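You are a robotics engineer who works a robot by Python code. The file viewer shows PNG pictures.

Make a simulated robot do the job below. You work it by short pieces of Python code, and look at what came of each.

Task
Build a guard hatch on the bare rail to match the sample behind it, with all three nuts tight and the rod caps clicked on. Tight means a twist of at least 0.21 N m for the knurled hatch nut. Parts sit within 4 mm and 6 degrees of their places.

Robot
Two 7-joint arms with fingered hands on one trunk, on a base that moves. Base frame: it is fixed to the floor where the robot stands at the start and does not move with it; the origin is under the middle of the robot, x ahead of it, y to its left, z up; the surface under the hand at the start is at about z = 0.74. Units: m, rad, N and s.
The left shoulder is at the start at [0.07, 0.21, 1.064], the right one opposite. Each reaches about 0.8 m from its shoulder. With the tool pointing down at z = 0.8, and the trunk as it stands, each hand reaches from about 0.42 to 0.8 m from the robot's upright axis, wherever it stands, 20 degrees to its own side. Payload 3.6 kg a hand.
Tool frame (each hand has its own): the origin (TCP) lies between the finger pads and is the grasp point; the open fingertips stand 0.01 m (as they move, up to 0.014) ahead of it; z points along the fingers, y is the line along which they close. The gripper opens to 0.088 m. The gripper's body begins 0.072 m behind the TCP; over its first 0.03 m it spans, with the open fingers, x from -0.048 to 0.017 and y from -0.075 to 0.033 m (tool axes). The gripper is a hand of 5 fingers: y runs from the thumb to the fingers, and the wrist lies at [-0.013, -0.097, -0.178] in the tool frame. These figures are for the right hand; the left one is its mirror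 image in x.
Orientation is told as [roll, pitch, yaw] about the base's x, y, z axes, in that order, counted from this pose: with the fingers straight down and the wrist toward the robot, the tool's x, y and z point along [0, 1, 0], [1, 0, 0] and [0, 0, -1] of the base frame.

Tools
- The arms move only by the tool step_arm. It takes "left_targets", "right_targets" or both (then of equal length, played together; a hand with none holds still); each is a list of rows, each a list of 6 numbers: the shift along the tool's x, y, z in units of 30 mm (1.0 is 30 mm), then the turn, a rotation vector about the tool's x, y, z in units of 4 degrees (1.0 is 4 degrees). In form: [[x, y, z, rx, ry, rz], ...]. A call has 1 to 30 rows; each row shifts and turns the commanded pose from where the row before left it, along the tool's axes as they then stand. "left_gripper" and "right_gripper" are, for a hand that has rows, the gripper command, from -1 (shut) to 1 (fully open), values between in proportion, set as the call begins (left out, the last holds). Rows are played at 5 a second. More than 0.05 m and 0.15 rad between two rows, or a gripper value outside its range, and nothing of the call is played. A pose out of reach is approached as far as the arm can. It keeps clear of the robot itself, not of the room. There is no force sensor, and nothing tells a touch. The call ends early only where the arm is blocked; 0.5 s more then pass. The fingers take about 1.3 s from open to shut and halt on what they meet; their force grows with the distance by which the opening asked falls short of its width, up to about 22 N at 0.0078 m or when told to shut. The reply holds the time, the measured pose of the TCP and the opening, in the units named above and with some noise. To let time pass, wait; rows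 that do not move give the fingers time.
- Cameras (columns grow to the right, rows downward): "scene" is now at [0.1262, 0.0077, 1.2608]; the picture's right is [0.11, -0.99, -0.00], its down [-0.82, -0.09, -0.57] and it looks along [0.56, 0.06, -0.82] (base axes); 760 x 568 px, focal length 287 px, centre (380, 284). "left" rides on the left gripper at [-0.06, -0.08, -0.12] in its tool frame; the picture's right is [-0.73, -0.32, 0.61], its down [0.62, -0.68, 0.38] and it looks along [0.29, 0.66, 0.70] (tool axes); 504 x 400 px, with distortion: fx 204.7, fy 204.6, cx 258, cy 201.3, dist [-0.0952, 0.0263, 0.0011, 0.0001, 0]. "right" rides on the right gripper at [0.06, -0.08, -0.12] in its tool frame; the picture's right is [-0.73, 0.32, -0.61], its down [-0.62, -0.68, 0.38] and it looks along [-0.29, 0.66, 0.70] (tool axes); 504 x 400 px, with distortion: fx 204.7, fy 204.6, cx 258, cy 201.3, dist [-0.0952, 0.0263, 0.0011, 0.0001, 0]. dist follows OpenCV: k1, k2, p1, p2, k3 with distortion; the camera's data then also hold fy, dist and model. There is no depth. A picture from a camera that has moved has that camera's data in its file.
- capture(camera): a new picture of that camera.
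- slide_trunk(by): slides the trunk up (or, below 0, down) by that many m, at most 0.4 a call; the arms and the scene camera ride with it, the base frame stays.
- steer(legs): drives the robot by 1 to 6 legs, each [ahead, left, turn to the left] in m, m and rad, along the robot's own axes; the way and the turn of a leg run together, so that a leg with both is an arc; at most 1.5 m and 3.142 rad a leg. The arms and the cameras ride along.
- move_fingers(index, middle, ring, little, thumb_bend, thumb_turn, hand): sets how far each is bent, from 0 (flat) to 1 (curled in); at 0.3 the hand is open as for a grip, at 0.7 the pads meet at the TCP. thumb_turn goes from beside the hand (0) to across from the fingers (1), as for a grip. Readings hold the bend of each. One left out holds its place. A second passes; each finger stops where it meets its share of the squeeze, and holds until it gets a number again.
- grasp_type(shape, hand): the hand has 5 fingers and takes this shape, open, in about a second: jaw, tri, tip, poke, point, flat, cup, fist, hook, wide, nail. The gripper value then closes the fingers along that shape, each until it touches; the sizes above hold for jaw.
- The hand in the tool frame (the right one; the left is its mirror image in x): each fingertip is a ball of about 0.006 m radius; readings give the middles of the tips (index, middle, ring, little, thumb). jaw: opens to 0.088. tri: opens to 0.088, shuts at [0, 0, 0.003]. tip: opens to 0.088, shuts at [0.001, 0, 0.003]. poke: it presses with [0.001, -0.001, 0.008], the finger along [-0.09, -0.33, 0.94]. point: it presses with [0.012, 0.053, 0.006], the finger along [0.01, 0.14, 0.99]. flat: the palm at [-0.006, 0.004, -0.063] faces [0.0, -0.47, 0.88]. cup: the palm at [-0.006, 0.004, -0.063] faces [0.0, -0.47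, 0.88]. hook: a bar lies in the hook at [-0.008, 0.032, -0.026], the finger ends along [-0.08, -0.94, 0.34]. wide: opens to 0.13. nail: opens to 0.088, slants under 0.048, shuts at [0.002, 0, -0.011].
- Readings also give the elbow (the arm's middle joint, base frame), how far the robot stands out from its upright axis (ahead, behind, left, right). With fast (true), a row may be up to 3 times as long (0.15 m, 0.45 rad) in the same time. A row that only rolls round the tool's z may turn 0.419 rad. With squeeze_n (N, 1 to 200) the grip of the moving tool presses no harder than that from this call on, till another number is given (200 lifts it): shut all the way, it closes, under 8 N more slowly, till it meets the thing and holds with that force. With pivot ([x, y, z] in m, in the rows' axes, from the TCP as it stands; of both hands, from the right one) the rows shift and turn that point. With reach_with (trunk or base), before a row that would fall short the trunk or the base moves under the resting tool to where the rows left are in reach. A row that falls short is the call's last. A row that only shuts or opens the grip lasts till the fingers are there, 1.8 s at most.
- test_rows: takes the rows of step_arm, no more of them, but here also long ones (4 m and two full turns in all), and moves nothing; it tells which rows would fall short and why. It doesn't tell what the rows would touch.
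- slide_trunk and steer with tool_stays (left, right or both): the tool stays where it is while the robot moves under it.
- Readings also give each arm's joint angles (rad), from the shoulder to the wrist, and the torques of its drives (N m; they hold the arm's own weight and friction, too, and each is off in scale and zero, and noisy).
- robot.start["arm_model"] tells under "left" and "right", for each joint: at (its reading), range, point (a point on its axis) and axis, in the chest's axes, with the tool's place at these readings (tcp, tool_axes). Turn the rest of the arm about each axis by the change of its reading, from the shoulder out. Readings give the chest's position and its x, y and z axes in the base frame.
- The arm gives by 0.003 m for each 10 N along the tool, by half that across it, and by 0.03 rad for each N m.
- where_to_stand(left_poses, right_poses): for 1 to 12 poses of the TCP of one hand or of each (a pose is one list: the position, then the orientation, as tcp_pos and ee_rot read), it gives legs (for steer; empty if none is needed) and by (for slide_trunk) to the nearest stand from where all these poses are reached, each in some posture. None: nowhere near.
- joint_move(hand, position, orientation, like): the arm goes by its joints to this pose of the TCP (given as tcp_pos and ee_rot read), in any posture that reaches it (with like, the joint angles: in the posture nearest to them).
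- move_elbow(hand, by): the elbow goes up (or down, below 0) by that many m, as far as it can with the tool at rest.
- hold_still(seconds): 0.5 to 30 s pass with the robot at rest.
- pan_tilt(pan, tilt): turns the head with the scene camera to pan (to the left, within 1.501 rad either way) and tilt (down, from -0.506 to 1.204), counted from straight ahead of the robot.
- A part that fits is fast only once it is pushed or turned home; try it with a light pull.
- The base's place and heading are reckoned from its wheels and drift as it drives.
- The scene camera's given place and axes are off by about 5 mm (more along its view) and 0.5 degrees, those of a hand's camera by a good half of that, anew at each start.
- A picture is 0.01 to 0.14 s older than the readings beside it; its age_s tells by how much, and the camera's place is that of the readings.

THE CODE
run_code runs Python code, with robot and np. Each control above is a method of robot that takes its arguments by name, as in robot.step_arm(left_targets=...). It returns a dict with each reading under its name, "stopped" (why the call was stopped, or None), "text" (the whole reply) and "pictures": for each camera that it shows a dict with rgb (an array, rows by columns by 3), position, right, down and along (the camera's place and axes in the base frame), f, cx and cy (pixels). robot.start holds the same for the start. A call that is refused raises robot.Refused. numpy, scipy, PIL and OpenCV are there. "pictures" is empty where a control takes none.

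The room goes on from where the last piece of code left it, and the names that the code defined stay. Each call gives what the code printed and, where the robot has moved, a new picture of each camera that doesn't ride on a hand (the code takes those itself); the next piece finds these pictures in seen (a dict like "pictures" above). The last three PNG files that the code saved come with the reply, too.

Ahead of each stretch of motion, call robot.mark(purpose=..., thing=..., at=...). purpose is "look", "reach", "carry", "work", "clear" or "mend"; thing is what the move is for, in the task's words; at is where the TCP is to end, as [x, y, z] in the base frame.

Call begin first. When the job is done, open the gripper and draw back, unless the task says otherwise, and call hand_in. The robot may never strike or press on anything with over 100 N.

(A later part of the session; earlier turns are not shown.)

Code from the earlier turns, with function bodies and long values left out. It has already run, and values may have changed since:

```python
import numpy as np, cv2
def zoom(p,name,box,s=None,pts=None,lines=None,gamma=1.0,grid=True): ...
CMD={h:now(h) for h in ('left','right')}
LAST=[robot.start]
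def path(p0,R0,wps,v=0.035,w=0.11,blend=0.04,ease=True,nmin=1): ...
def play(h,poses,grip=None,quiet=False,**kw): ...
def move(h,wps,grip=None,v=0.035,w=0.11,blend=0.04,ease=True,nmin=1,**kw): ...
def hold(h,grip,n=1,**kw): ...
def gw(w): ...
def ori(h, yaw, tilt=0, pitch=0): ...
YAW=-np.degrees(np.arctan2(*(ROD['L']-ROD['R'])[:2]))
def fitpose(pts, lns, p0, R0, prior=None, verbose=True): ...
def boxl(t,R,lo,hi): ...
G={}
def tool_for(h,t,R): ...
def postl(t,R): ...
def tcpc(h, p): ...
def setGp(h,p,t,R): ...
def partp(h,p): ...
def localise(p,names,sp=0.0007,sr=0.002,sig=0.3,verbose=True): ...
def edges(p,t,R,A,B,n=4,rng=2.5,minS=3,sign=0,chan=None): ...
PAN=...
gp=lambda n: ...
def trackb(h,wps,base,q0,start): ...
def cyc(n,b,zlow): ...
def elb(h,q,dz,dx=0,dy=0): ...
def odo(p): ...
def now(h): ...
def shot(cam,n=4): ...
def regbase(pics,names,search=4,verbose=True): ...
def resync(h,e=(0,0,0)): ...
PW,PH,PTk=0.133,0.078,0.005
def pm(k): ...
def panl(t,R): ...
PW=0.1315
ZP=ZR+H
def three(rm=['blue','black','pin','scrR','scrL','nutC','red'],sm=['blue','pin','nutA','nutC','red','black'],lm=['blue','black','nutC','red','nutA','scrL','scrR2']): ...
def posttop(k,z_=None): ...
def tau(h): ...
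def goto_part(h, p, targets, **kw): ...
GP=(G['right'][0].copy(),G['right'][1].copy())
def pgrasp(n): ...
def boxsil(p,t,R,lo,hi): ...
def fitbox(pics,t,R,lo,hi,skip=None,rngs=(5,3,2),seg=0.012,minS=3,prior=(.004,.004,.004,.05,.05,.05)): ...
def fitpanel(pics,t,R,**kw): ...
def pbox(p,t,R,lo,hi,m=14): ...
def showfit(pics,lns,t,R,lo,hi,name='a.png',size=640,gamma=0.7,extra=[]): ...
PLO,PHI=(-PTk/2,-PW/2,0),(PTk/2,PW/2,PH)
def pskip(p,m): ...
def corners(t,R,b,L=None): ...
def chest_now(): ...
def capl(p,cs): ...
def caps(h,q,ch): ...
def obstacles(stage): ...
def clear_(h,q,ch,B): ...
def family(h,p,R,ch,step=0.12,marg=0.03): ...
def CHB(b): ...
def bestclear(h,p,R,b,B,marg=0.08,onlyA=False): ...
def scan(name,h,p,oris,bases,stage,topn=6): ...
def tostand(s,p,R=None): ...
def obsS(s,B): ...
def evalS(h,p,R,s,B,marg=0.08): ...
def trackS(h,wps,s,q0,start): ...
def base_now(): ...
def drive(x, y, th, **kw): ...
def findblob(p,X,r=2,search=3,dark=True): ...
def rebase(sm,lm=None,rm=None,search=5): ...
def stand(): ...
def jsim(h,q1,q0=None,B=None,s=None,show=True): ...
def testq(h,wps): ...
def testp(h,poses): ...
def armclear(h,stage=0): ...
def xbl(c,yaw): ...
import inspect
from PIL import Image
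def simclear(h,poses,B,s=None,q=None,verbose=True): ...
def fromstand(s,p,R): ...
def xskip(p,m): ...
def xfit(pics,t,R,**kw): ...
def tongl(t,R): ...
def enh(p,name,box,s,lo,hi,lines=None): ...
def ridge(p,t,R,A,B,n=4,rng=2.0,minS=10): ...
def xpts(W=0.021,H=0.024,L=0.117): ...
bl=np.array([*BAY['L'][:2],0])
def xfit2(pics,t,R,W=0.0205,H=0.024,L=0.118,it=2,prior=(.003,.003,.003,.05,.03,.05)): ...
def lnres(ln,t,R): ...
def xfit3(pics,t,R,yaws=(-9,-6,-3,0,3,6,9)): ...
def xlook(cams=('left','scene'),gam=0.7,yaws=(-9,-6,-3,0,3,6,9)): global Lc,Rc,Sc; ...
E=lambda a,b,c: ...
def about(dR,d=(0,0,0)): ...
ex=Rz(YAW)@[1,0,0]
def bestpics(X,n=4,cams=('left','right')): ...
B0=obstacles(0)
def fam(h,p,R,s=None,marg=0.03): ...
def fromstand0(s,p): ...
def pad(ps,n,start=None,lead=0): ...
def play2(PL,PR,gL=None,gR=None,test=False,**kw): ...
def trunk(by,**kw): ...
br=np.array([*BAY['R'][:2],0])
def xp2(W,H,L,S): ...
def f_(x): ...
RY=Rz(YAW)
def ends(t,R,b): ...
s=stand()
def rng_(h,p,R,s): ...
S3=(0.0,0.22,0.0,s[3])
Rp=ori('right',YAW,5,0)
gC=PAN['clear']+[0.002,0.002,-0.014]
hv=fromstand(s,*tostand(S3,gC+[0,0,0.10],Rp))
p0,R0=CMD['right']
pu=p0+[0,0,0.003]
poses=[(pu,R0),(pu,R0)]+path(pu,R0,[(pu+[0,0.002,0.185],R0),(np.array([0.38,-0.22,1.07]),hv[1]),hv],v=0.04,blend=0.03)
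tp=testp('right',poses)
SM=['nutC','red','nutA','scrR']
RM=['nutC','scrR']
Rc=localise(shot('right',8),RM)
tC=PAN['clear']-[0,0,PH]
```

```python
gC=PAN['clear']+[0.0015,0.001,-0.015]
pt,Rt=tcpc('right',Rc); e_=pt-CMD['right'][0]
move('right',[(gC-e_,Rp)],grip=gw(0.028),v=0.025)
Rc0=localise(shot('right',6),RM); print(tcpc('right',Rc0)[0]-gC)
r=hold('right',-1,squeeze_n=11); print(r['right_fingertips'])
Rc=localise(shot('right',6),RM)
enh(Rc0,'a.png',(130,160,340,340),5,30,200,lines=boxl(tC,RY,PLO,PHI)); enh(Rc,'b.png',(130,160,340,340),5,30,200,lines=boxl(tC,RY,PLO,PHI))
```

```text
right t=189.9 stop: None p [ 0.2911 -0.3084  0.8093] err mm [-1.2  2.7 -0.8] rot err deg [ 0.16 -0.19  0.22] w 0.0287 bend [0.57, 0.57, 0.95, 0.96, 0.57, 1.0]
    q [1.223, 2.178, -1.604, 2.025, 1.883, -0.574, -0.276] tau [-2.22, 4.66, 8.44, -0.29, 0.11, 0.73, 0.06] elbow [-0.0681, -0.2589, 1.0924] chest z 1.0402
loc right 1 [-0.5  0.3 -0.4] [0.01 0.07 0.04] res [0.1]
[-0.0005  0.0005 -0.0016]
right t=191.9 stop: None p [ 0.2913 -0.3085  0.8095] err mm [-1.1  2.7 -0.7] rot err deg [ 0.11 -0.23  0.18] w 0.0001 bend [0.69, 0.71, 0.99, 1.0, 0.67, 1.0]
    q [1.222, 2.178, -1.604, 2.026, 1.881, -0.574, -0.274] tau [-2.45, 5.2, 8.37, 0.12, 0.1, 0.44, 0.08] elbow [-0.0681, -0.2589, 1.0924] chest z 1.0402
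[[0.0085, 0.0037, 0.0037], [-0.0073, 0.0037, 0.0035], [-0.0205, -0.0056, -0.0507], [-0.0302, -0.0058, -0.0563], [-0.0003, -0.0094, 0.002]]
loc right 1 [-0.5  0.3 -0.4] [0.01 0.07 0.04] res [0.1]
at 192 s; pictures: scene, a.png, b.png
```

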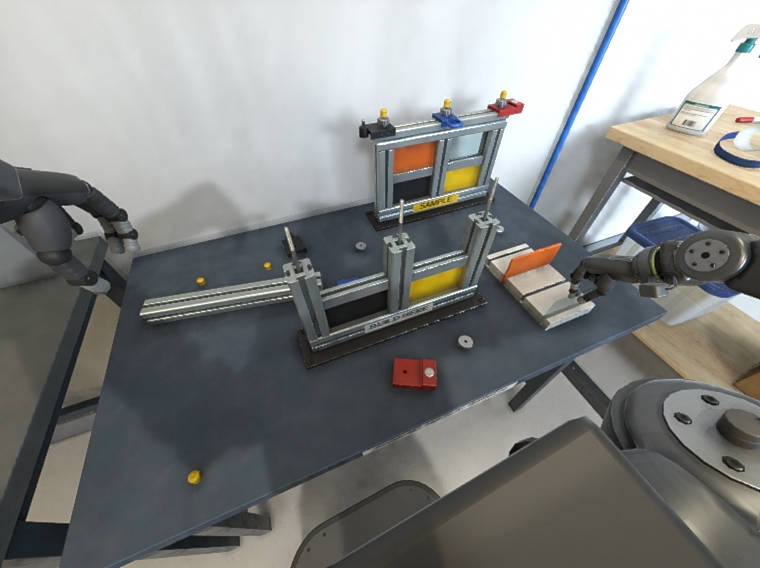

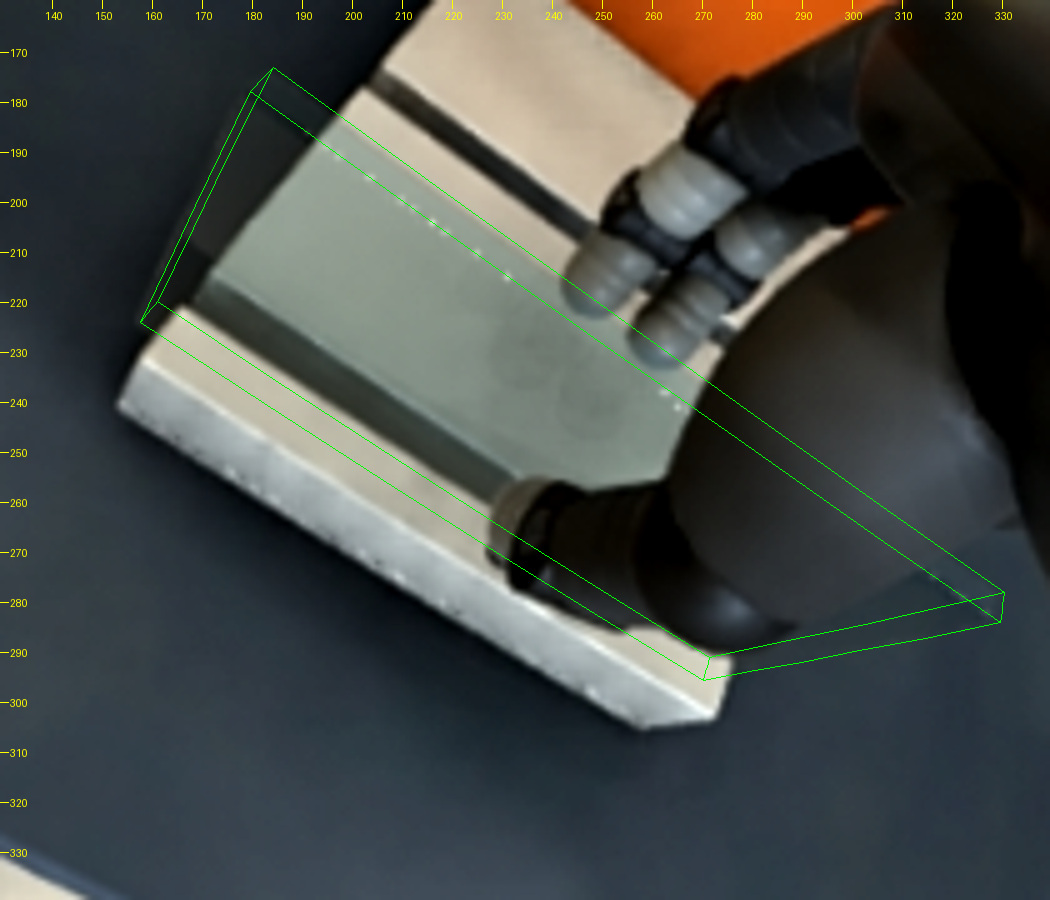

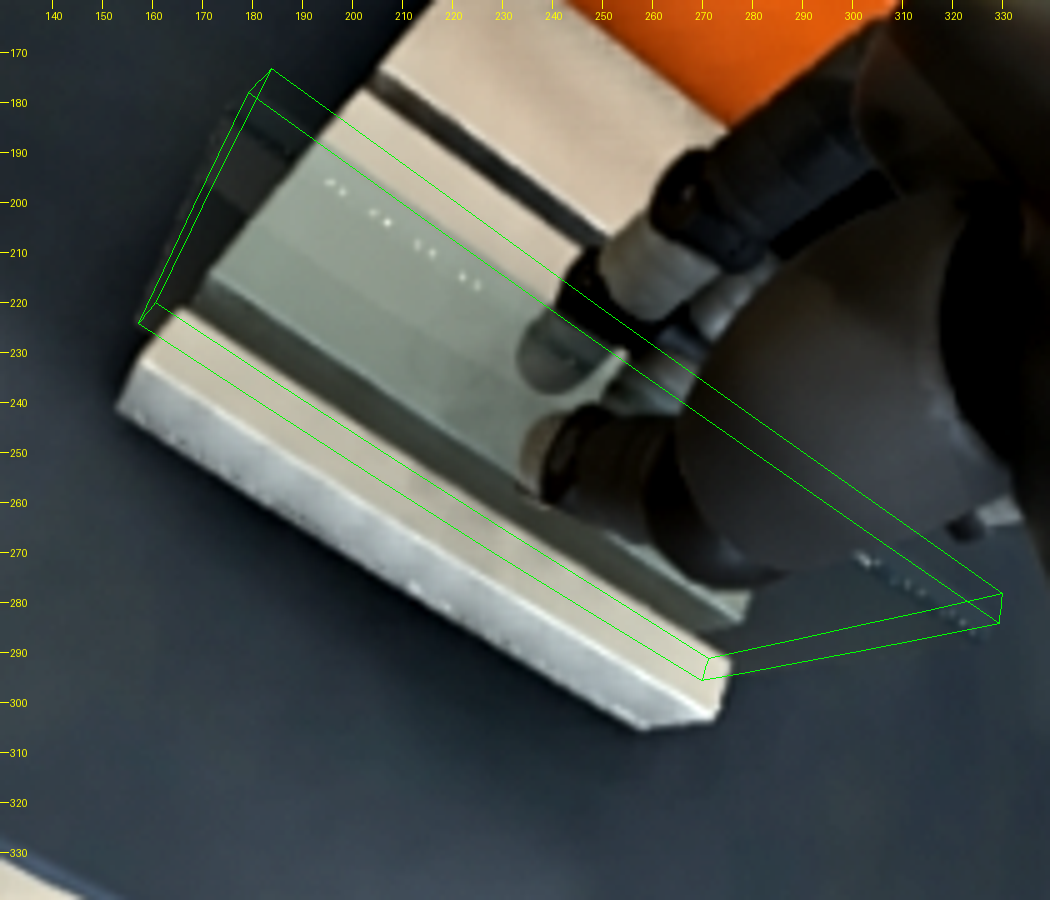

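```python
robot.mark(purpose='carry',thing='clear panel',at=[0.432,-0.065,0.937])
p0,R0=CMD['right']
r=play('right',[(p0+[0,0,a],R0) for a in (0.004,0.011,0.02,0.032,0.04)]); print(r['right_fingertips'])
Rc=localise(shot('right',12),RM); Sc=localise(shot('scene',12),SM)
t0=tC+[-0.002,0,0.04]
enh(Rc,'a.png',(130,160,340,340),6,20,140,lines=boxl(t0,RY,PLO,PHI)); enh(Rc,'b.png',(130,160,340,340),6,20,110)
enh(Sc,'c.png',(530,250,630,330),12,30,200,lines=boxl(t0,RY,PLO,PHI))
```

```text
right t=193.4 stop: None p [ 0.2912 -0.3079  0.8501] err mm [-1.2  3.2 -0.1] rot err deg [ 0.14 -0.05  0.25] w 0.0 bend [0.69, 0.71, 1.0, 1.0, 0.67, 1.0]
    q [1.222, 2.22, -1.478, 2.04, 1.925, -0.688, -0.257] tau [-1.17, 6.03, 9.28, -0.55, 0.34, 0.63, 0.03] elbow [-0.0758, -0.251, 1.0968] chest z 1.0402
[[0.0085, 0.0037, 0.0037], [-0.0074, 0.0038, 0.0033], [-0.0202, -0.0037, -0.0555], [-0.0311, -0.0051, -0.0586], [0.0001, -0.0102, 0.0012]]
loc right 2 [ 0.2 -0.3 -0.9] [-0.03  0.06 -0.11] res [0.3 0.7]
loc scene 4 [0.2 0.1 0.1] [-0.02 -0.05  0.06] res [0.2 0.1 0.1 0.6]
at 193 s; pictures: scene, a.png, b.png, c.png
```

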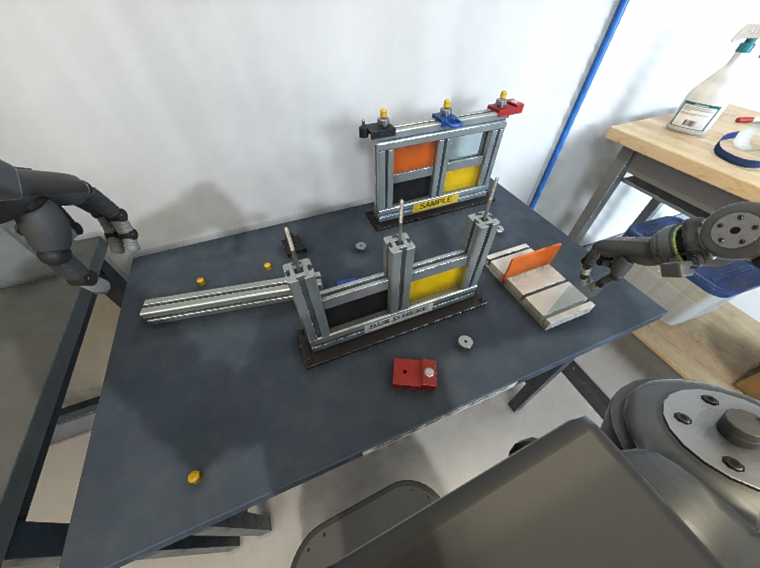

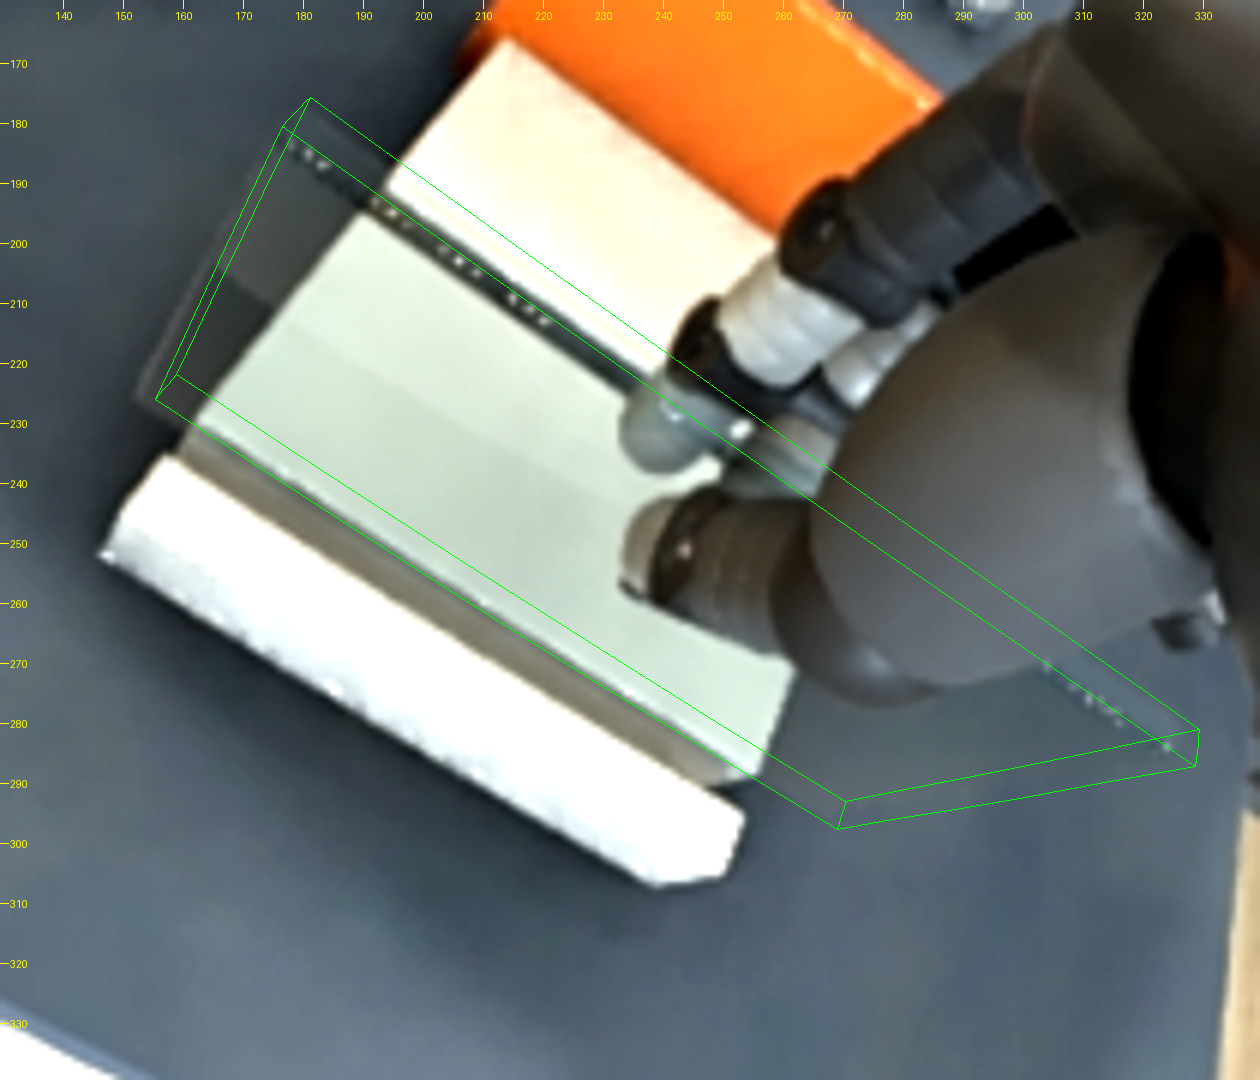

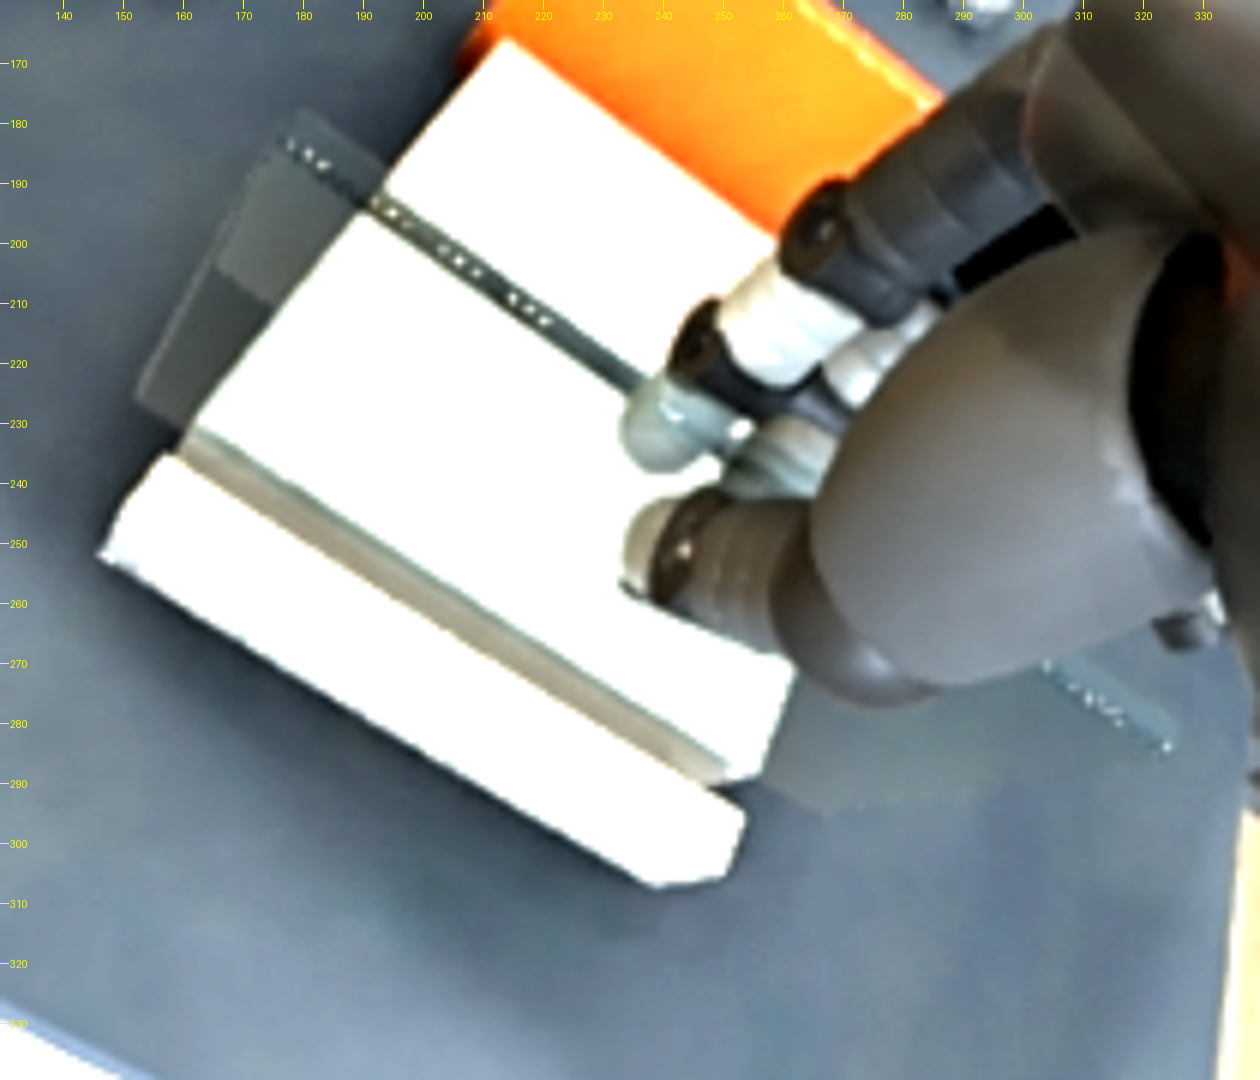

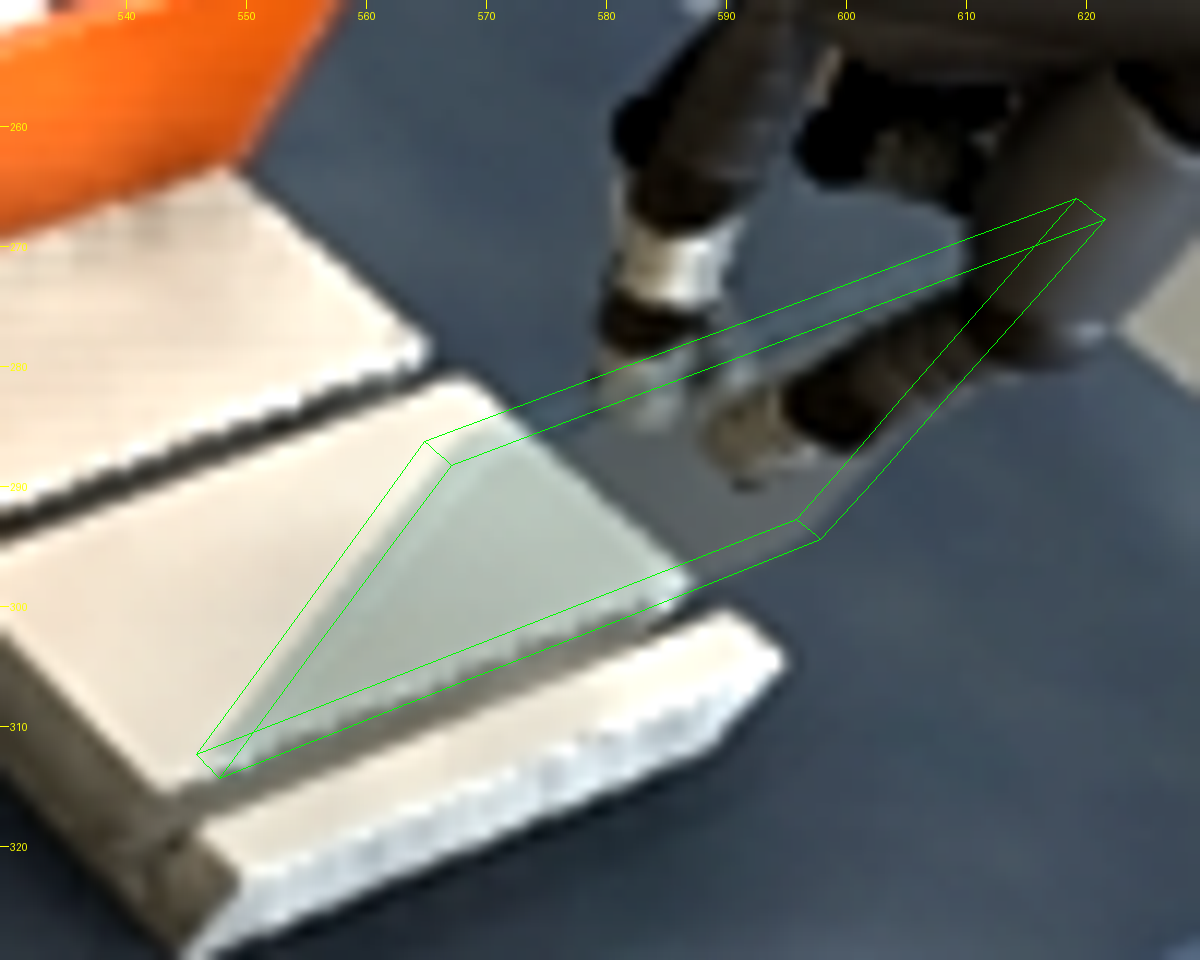

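```python
hw=PW/2; th=0.0025
P=[(Rc,(th,hw,PH),(180,177)),(Rc,(-th,hw,PH),(175.7,182)),(Rc,(-th,hw,0),(152,226)),(Rc,(-th,-hw,0),(267,295)),(Rc,(-th,-hw,PH),(325,285)),(Rc,(th,-hw,PH),(326,279))]
t,R=fitpose(P,[],t0,RY)
def pedges(p,t,R,rg=1.5,minS=1.2):
    ln=edges(p,t,R,(-th,hw,0.003),(-th,hw,PH-0.003),5,rng=rg,minS=minS)+edges(p,t,R,(-th,-hw,0.003),(-th,-hw,PH-0.003),5,rng=rg,minS=minS*0.6)
    return ln
ln=pedges(Rc,t,R)+ridge(Rc,t,R,(-th,0.02,PH),(-th,hw-0.002,PH),3,minS=4)+ridge(Rc,t,R,(-th,-0.05,PH),(-th,-hw+0.001,PH),1,minS=4)
t,R=fitpose(P,ln,t,R)
setGp('right',Rc,t,R); print(G['right']); GC0=G['right']
enh(Rc,'a.png',(130,160,340,340),6,20,110,lines=boxl(t,R,PLO,PHI)); enh(Sc,'c.png',(530,250,630,330),12,30,200,lines=boxl(t,R,PLO,PHI))
```

```text
pose [ 0.288  -0.3073  0.7857] rpy [ 1.62  0.12 -0.86] sd [0.3 0.3 0.4] [0.27 0.25 0.21] 
 res [ 0.  -0.1 -0.2  0.1  0.3  0.  -0.9  0.   0.4 -0.1  0.  -0. ]
pose [ 0.2876 -0.307   0.7861] rpy [ 1.82  0.23 -0.82] sd [0.3 0.2 0.3] [0.22 0.22 0.18] 
 res [ 0.  -0.4 -0.3 -0.3 -0.1 -0.1 -1.2  0.1  0.4  0.   0.1  0.  -0.6 -0.6  1.  -0.7 -0.3  0.2  0.2  0.3  0.3]
(array([-0.0044, -0.0035,  0.0629]), array([[ 0.0263,  0.998 ,  0.0575],
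       [ 0.9996, -0.0266,  0.0047],
       [ 0.0062,  0.0574, -0.9983]]))
at 193 s; pictures: a.png, c.png
```

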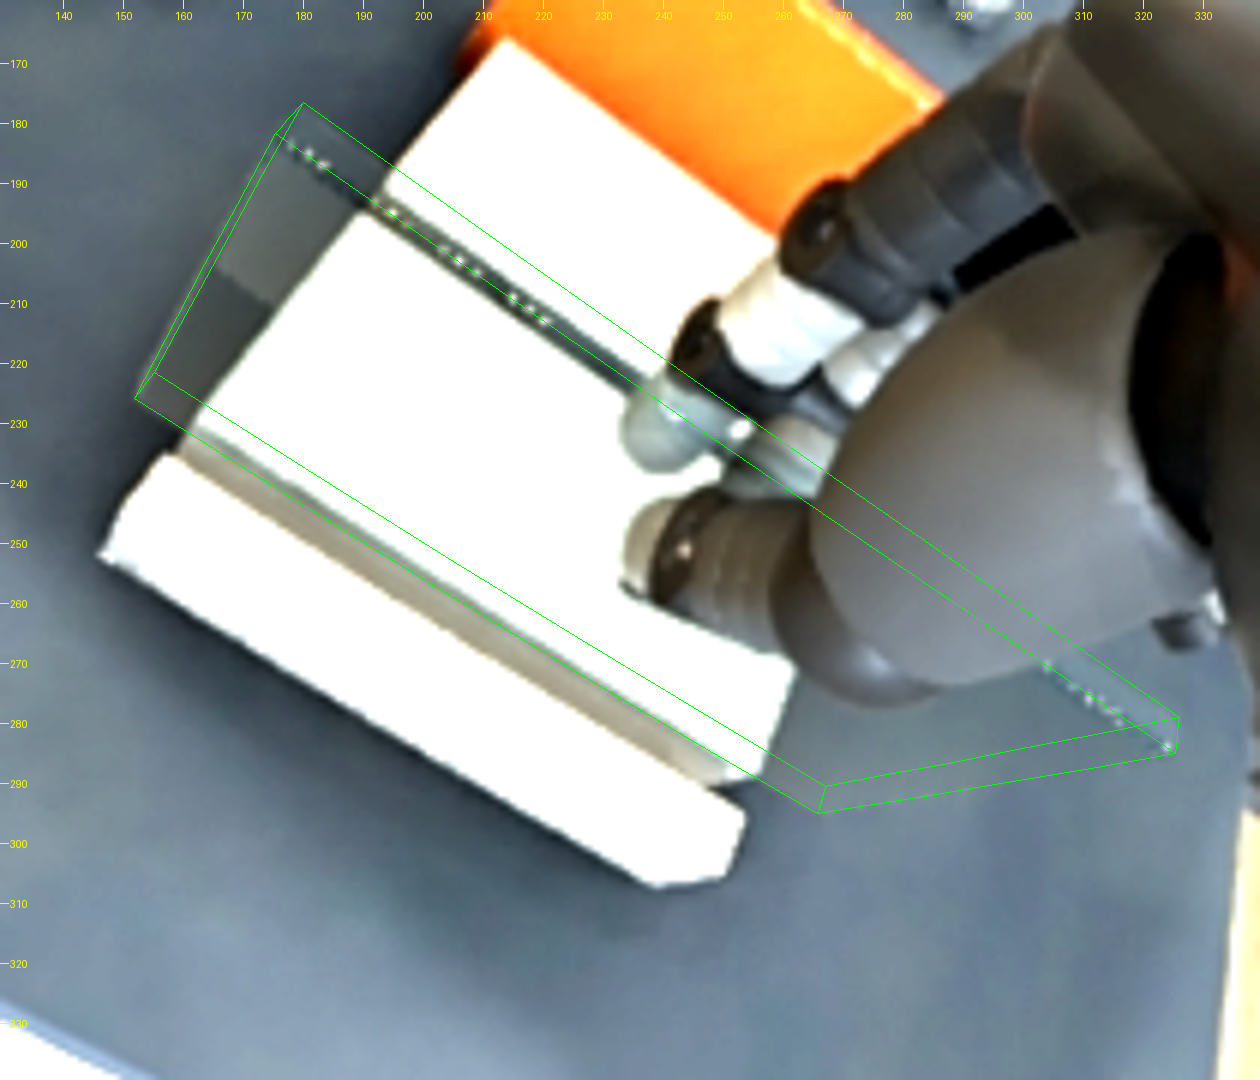

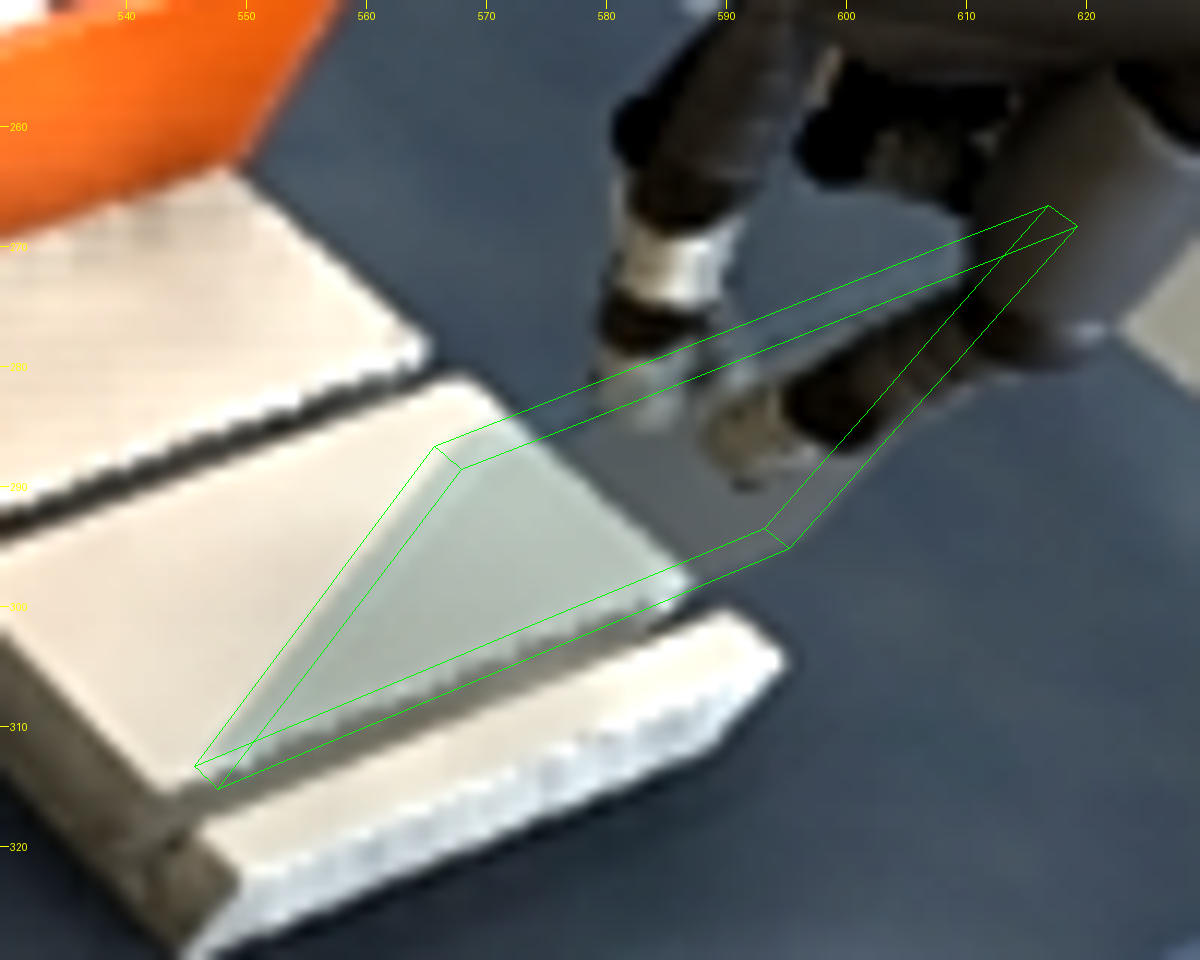

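```python
tg=[(np.array([0.30,-0.25,0.92]),RY),(br-ex*0.075+[0,0,0.98],RY),(br+[0,0,0.975],RY),(br+[0,0,ZP+0.008],RY)]
wp=[tool_for('right',*a) for a in tg]
pt,Rt=tcpc('right',Rc); e_=pt-CMD['right'][0]; E_=Rt@CMD['right'][1].T
poses=path(*CMD['right'],[(a-e_,E_.T@b) for a,b in wp],v=0.035,blend=0.03)
q=simclear('right',poses,obstacles(0)[:6]); tp=testp('right',poses); print(tp)
if 'every row' in tp:
    play('right',poses)
    RM=['nutA','nutB','nutC','red','black','blue']; SM=['nutC','red','nutA','scrR']
    Rc=localise(shot('right',12),RM); Sc=localise(shot('scene',12),SM)
    t,R=partp('right',Rc); print(LAST[0]['right_fingertips'])
    L0=boxl(t,R,PLO,PHI)
    enh(Rc,'a.png',(130,160,340,340),6,30,150,lines=L0); enh(Rc,'b.png',(130,160,340,340),6,30,150)
    enh(Sc,'c.png',(390,140,520,260),9,60,230,lines=L0)
```

```text
[(0, 0.34, 162, 'palm/postR'), (0, 0.32, 150, 'palm/postR'), (0, 0.3, 144, 'palm/postR'), (0, 0.3, 145, 'palm/postR'), (0, 0.31, 131, 'palm/rodR'), (0, 0.26, 109, 'palm/rodR'), (0, 0.2, 90, 'palm/rodR'), (0, 0.16, 79, 'palm/rodR'), (0, 0.14, 78, 'palm/rodR'), (0, 0.14, 85, 'palm/rodR'), (0, 0.18, 84, 'palm/rodR'), (0, 0.28, 73, 'palm/rodR'), (0, 0.33, 67, 'palm/rodR'), (0, 0.31, 57, 'palm/rodR')] 
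 q [ 0.06  2.18  0.22  2.2   1.76 -0.93  0.91]
every row is in reach
right t=197.0 stop: None p [ 0.435  -0.0651  1.0223] err mm [-0.1  2.6  0.1] rot err deg [ 0.31  0.21 -0.06] w 0.0 bend [0.69, 0.7, 1.0, 1.0, 0.67, 1.0]
    q [0.068, 2.203, 0.218, 2.213, 1.777, -0.915, 0.923] tau [8.49, 9.9, 6.94, -2.15, -0.49, 0.68, 0.07] elbow [0.0923, -0.2324, 1.2269] chest z 1.0385
loc right 6 [ 0.  -0.3  0. ] [-0.05 -0.01 -0.04] res [0.1 0.  0.1 0.2 0.3 1.5]
loc scene 4 [0.2 0.1 0.1] [-0.03 -0.05  0.02] res [0.3 0.1 0.2 0.5]
part [ 0.4316 -0.0659  0.9593] [ 0.14  0.2  -2.73]
[[0.0085, 0.0037, 0.0037], [-0.0079, 0.0051, 0.0036], [-0.0202, -0.0037, -0.0555], [-0.0311, -0.0051, -0.0586], [0.0002, -0.0094, 0.0027]]
at 197 s; pictures: scene, a.png, b.png, c.png
```

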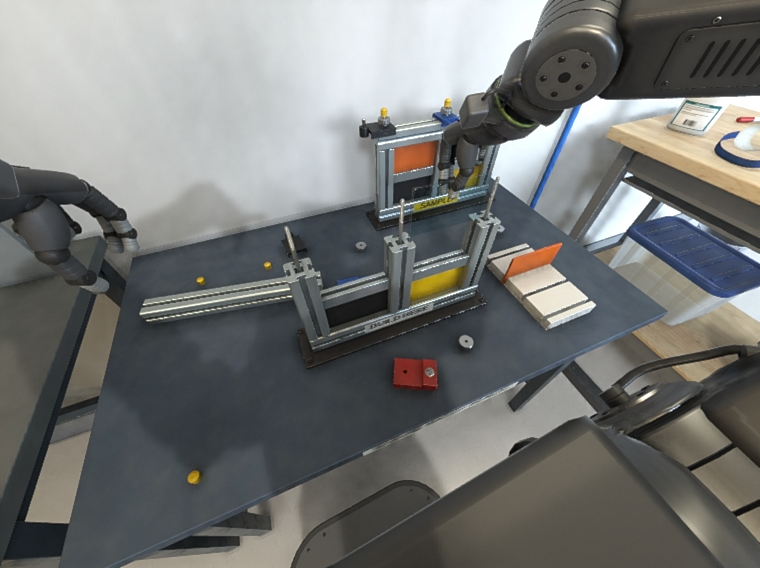

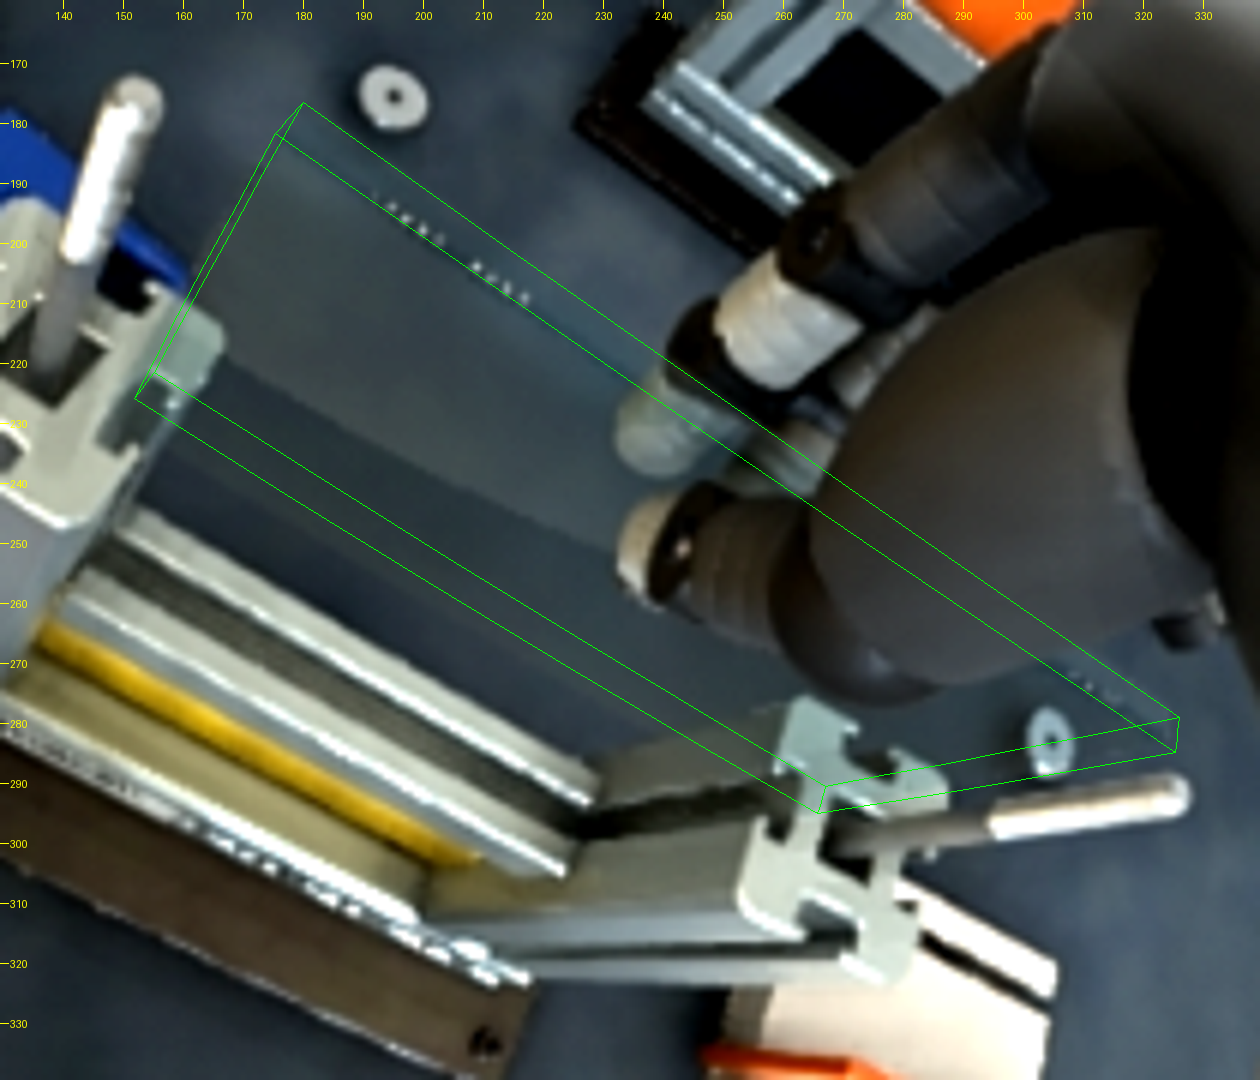

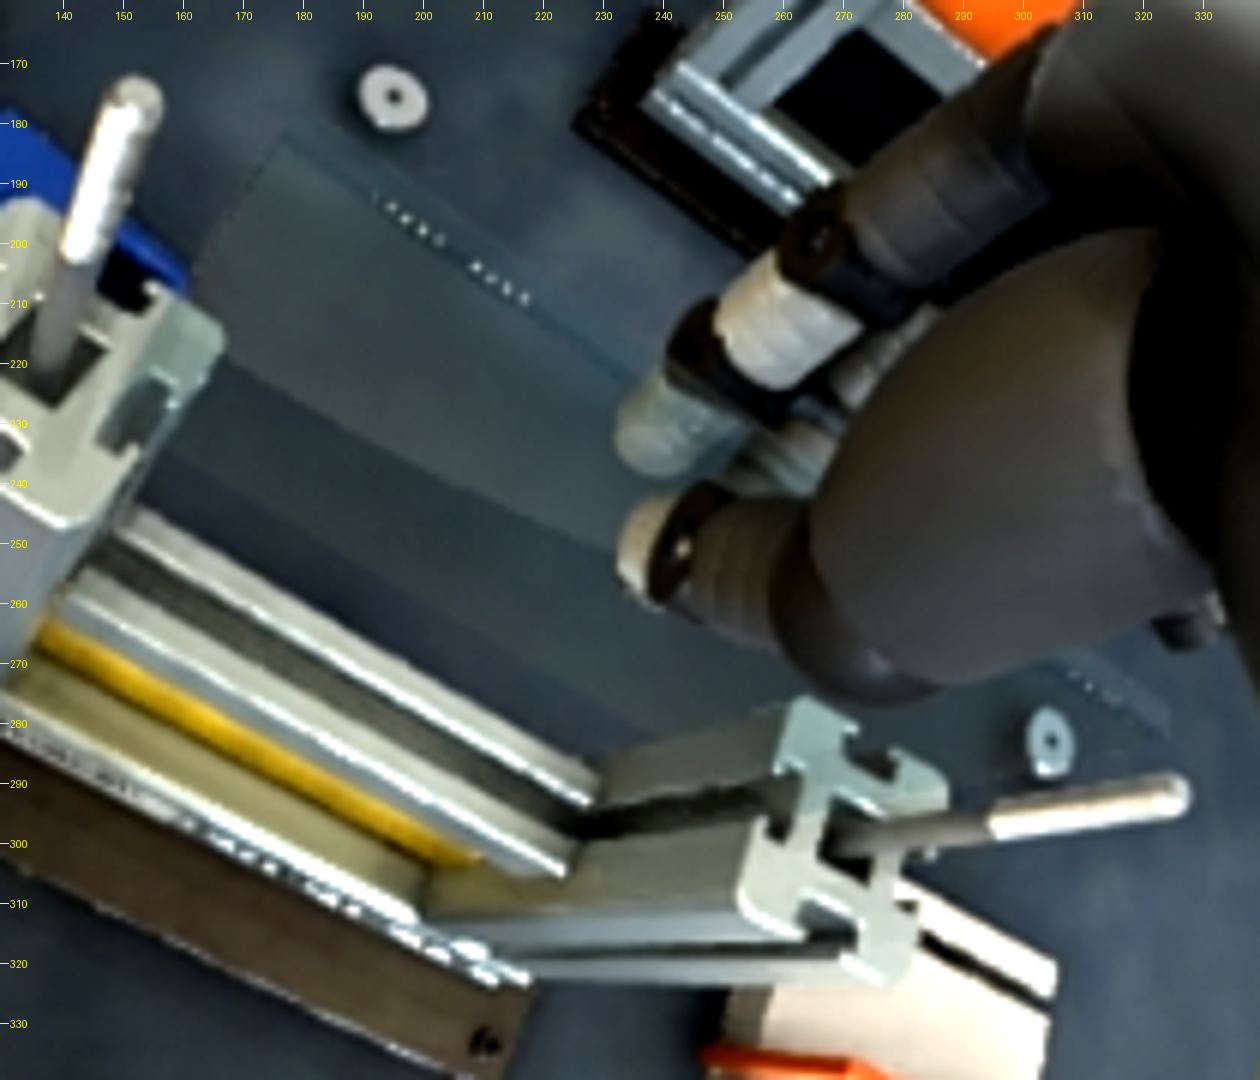

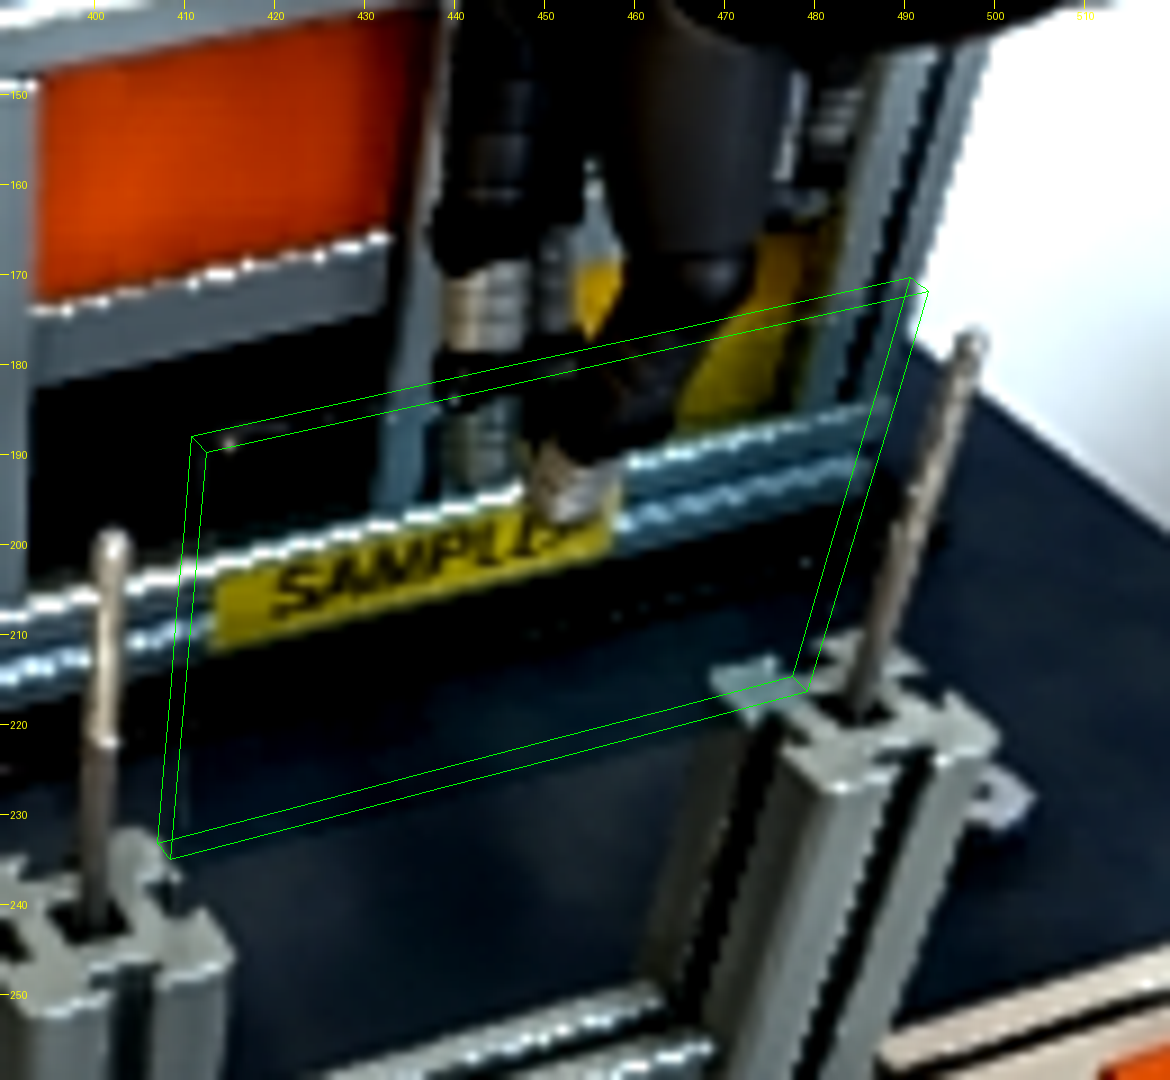

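```python
def tint(p,name,box,s,lo,hi,lines=None):
    a=p['rgb'].astype(float)+8; g=np.log(a[...,1])-0.5*np.log(a[...,0])-0.5*np.log(a[...,2])
    from scipy.ndimage import gaussian_filter
    g=gaussian_filter(g,0.5); q=dict(p); q['rgb']=np.repeat(np.clip((g-lo)/(hi-lo)*255,0,255).astype(np.uint8)[...,None],3,2); zoom(q,name,box,s,lines=lines)
tint(Rc,'a.png',(130,160,340,340),6,-0.02,0.06)
enh(Rc,'b.png',(135,165,250,295),9,45,85)
tint(Sc,'c.png',(390,160,510,260),10,-0.03,0.08)
```

```text
at 197 s; pictures: a.png, b.png, c.png
```

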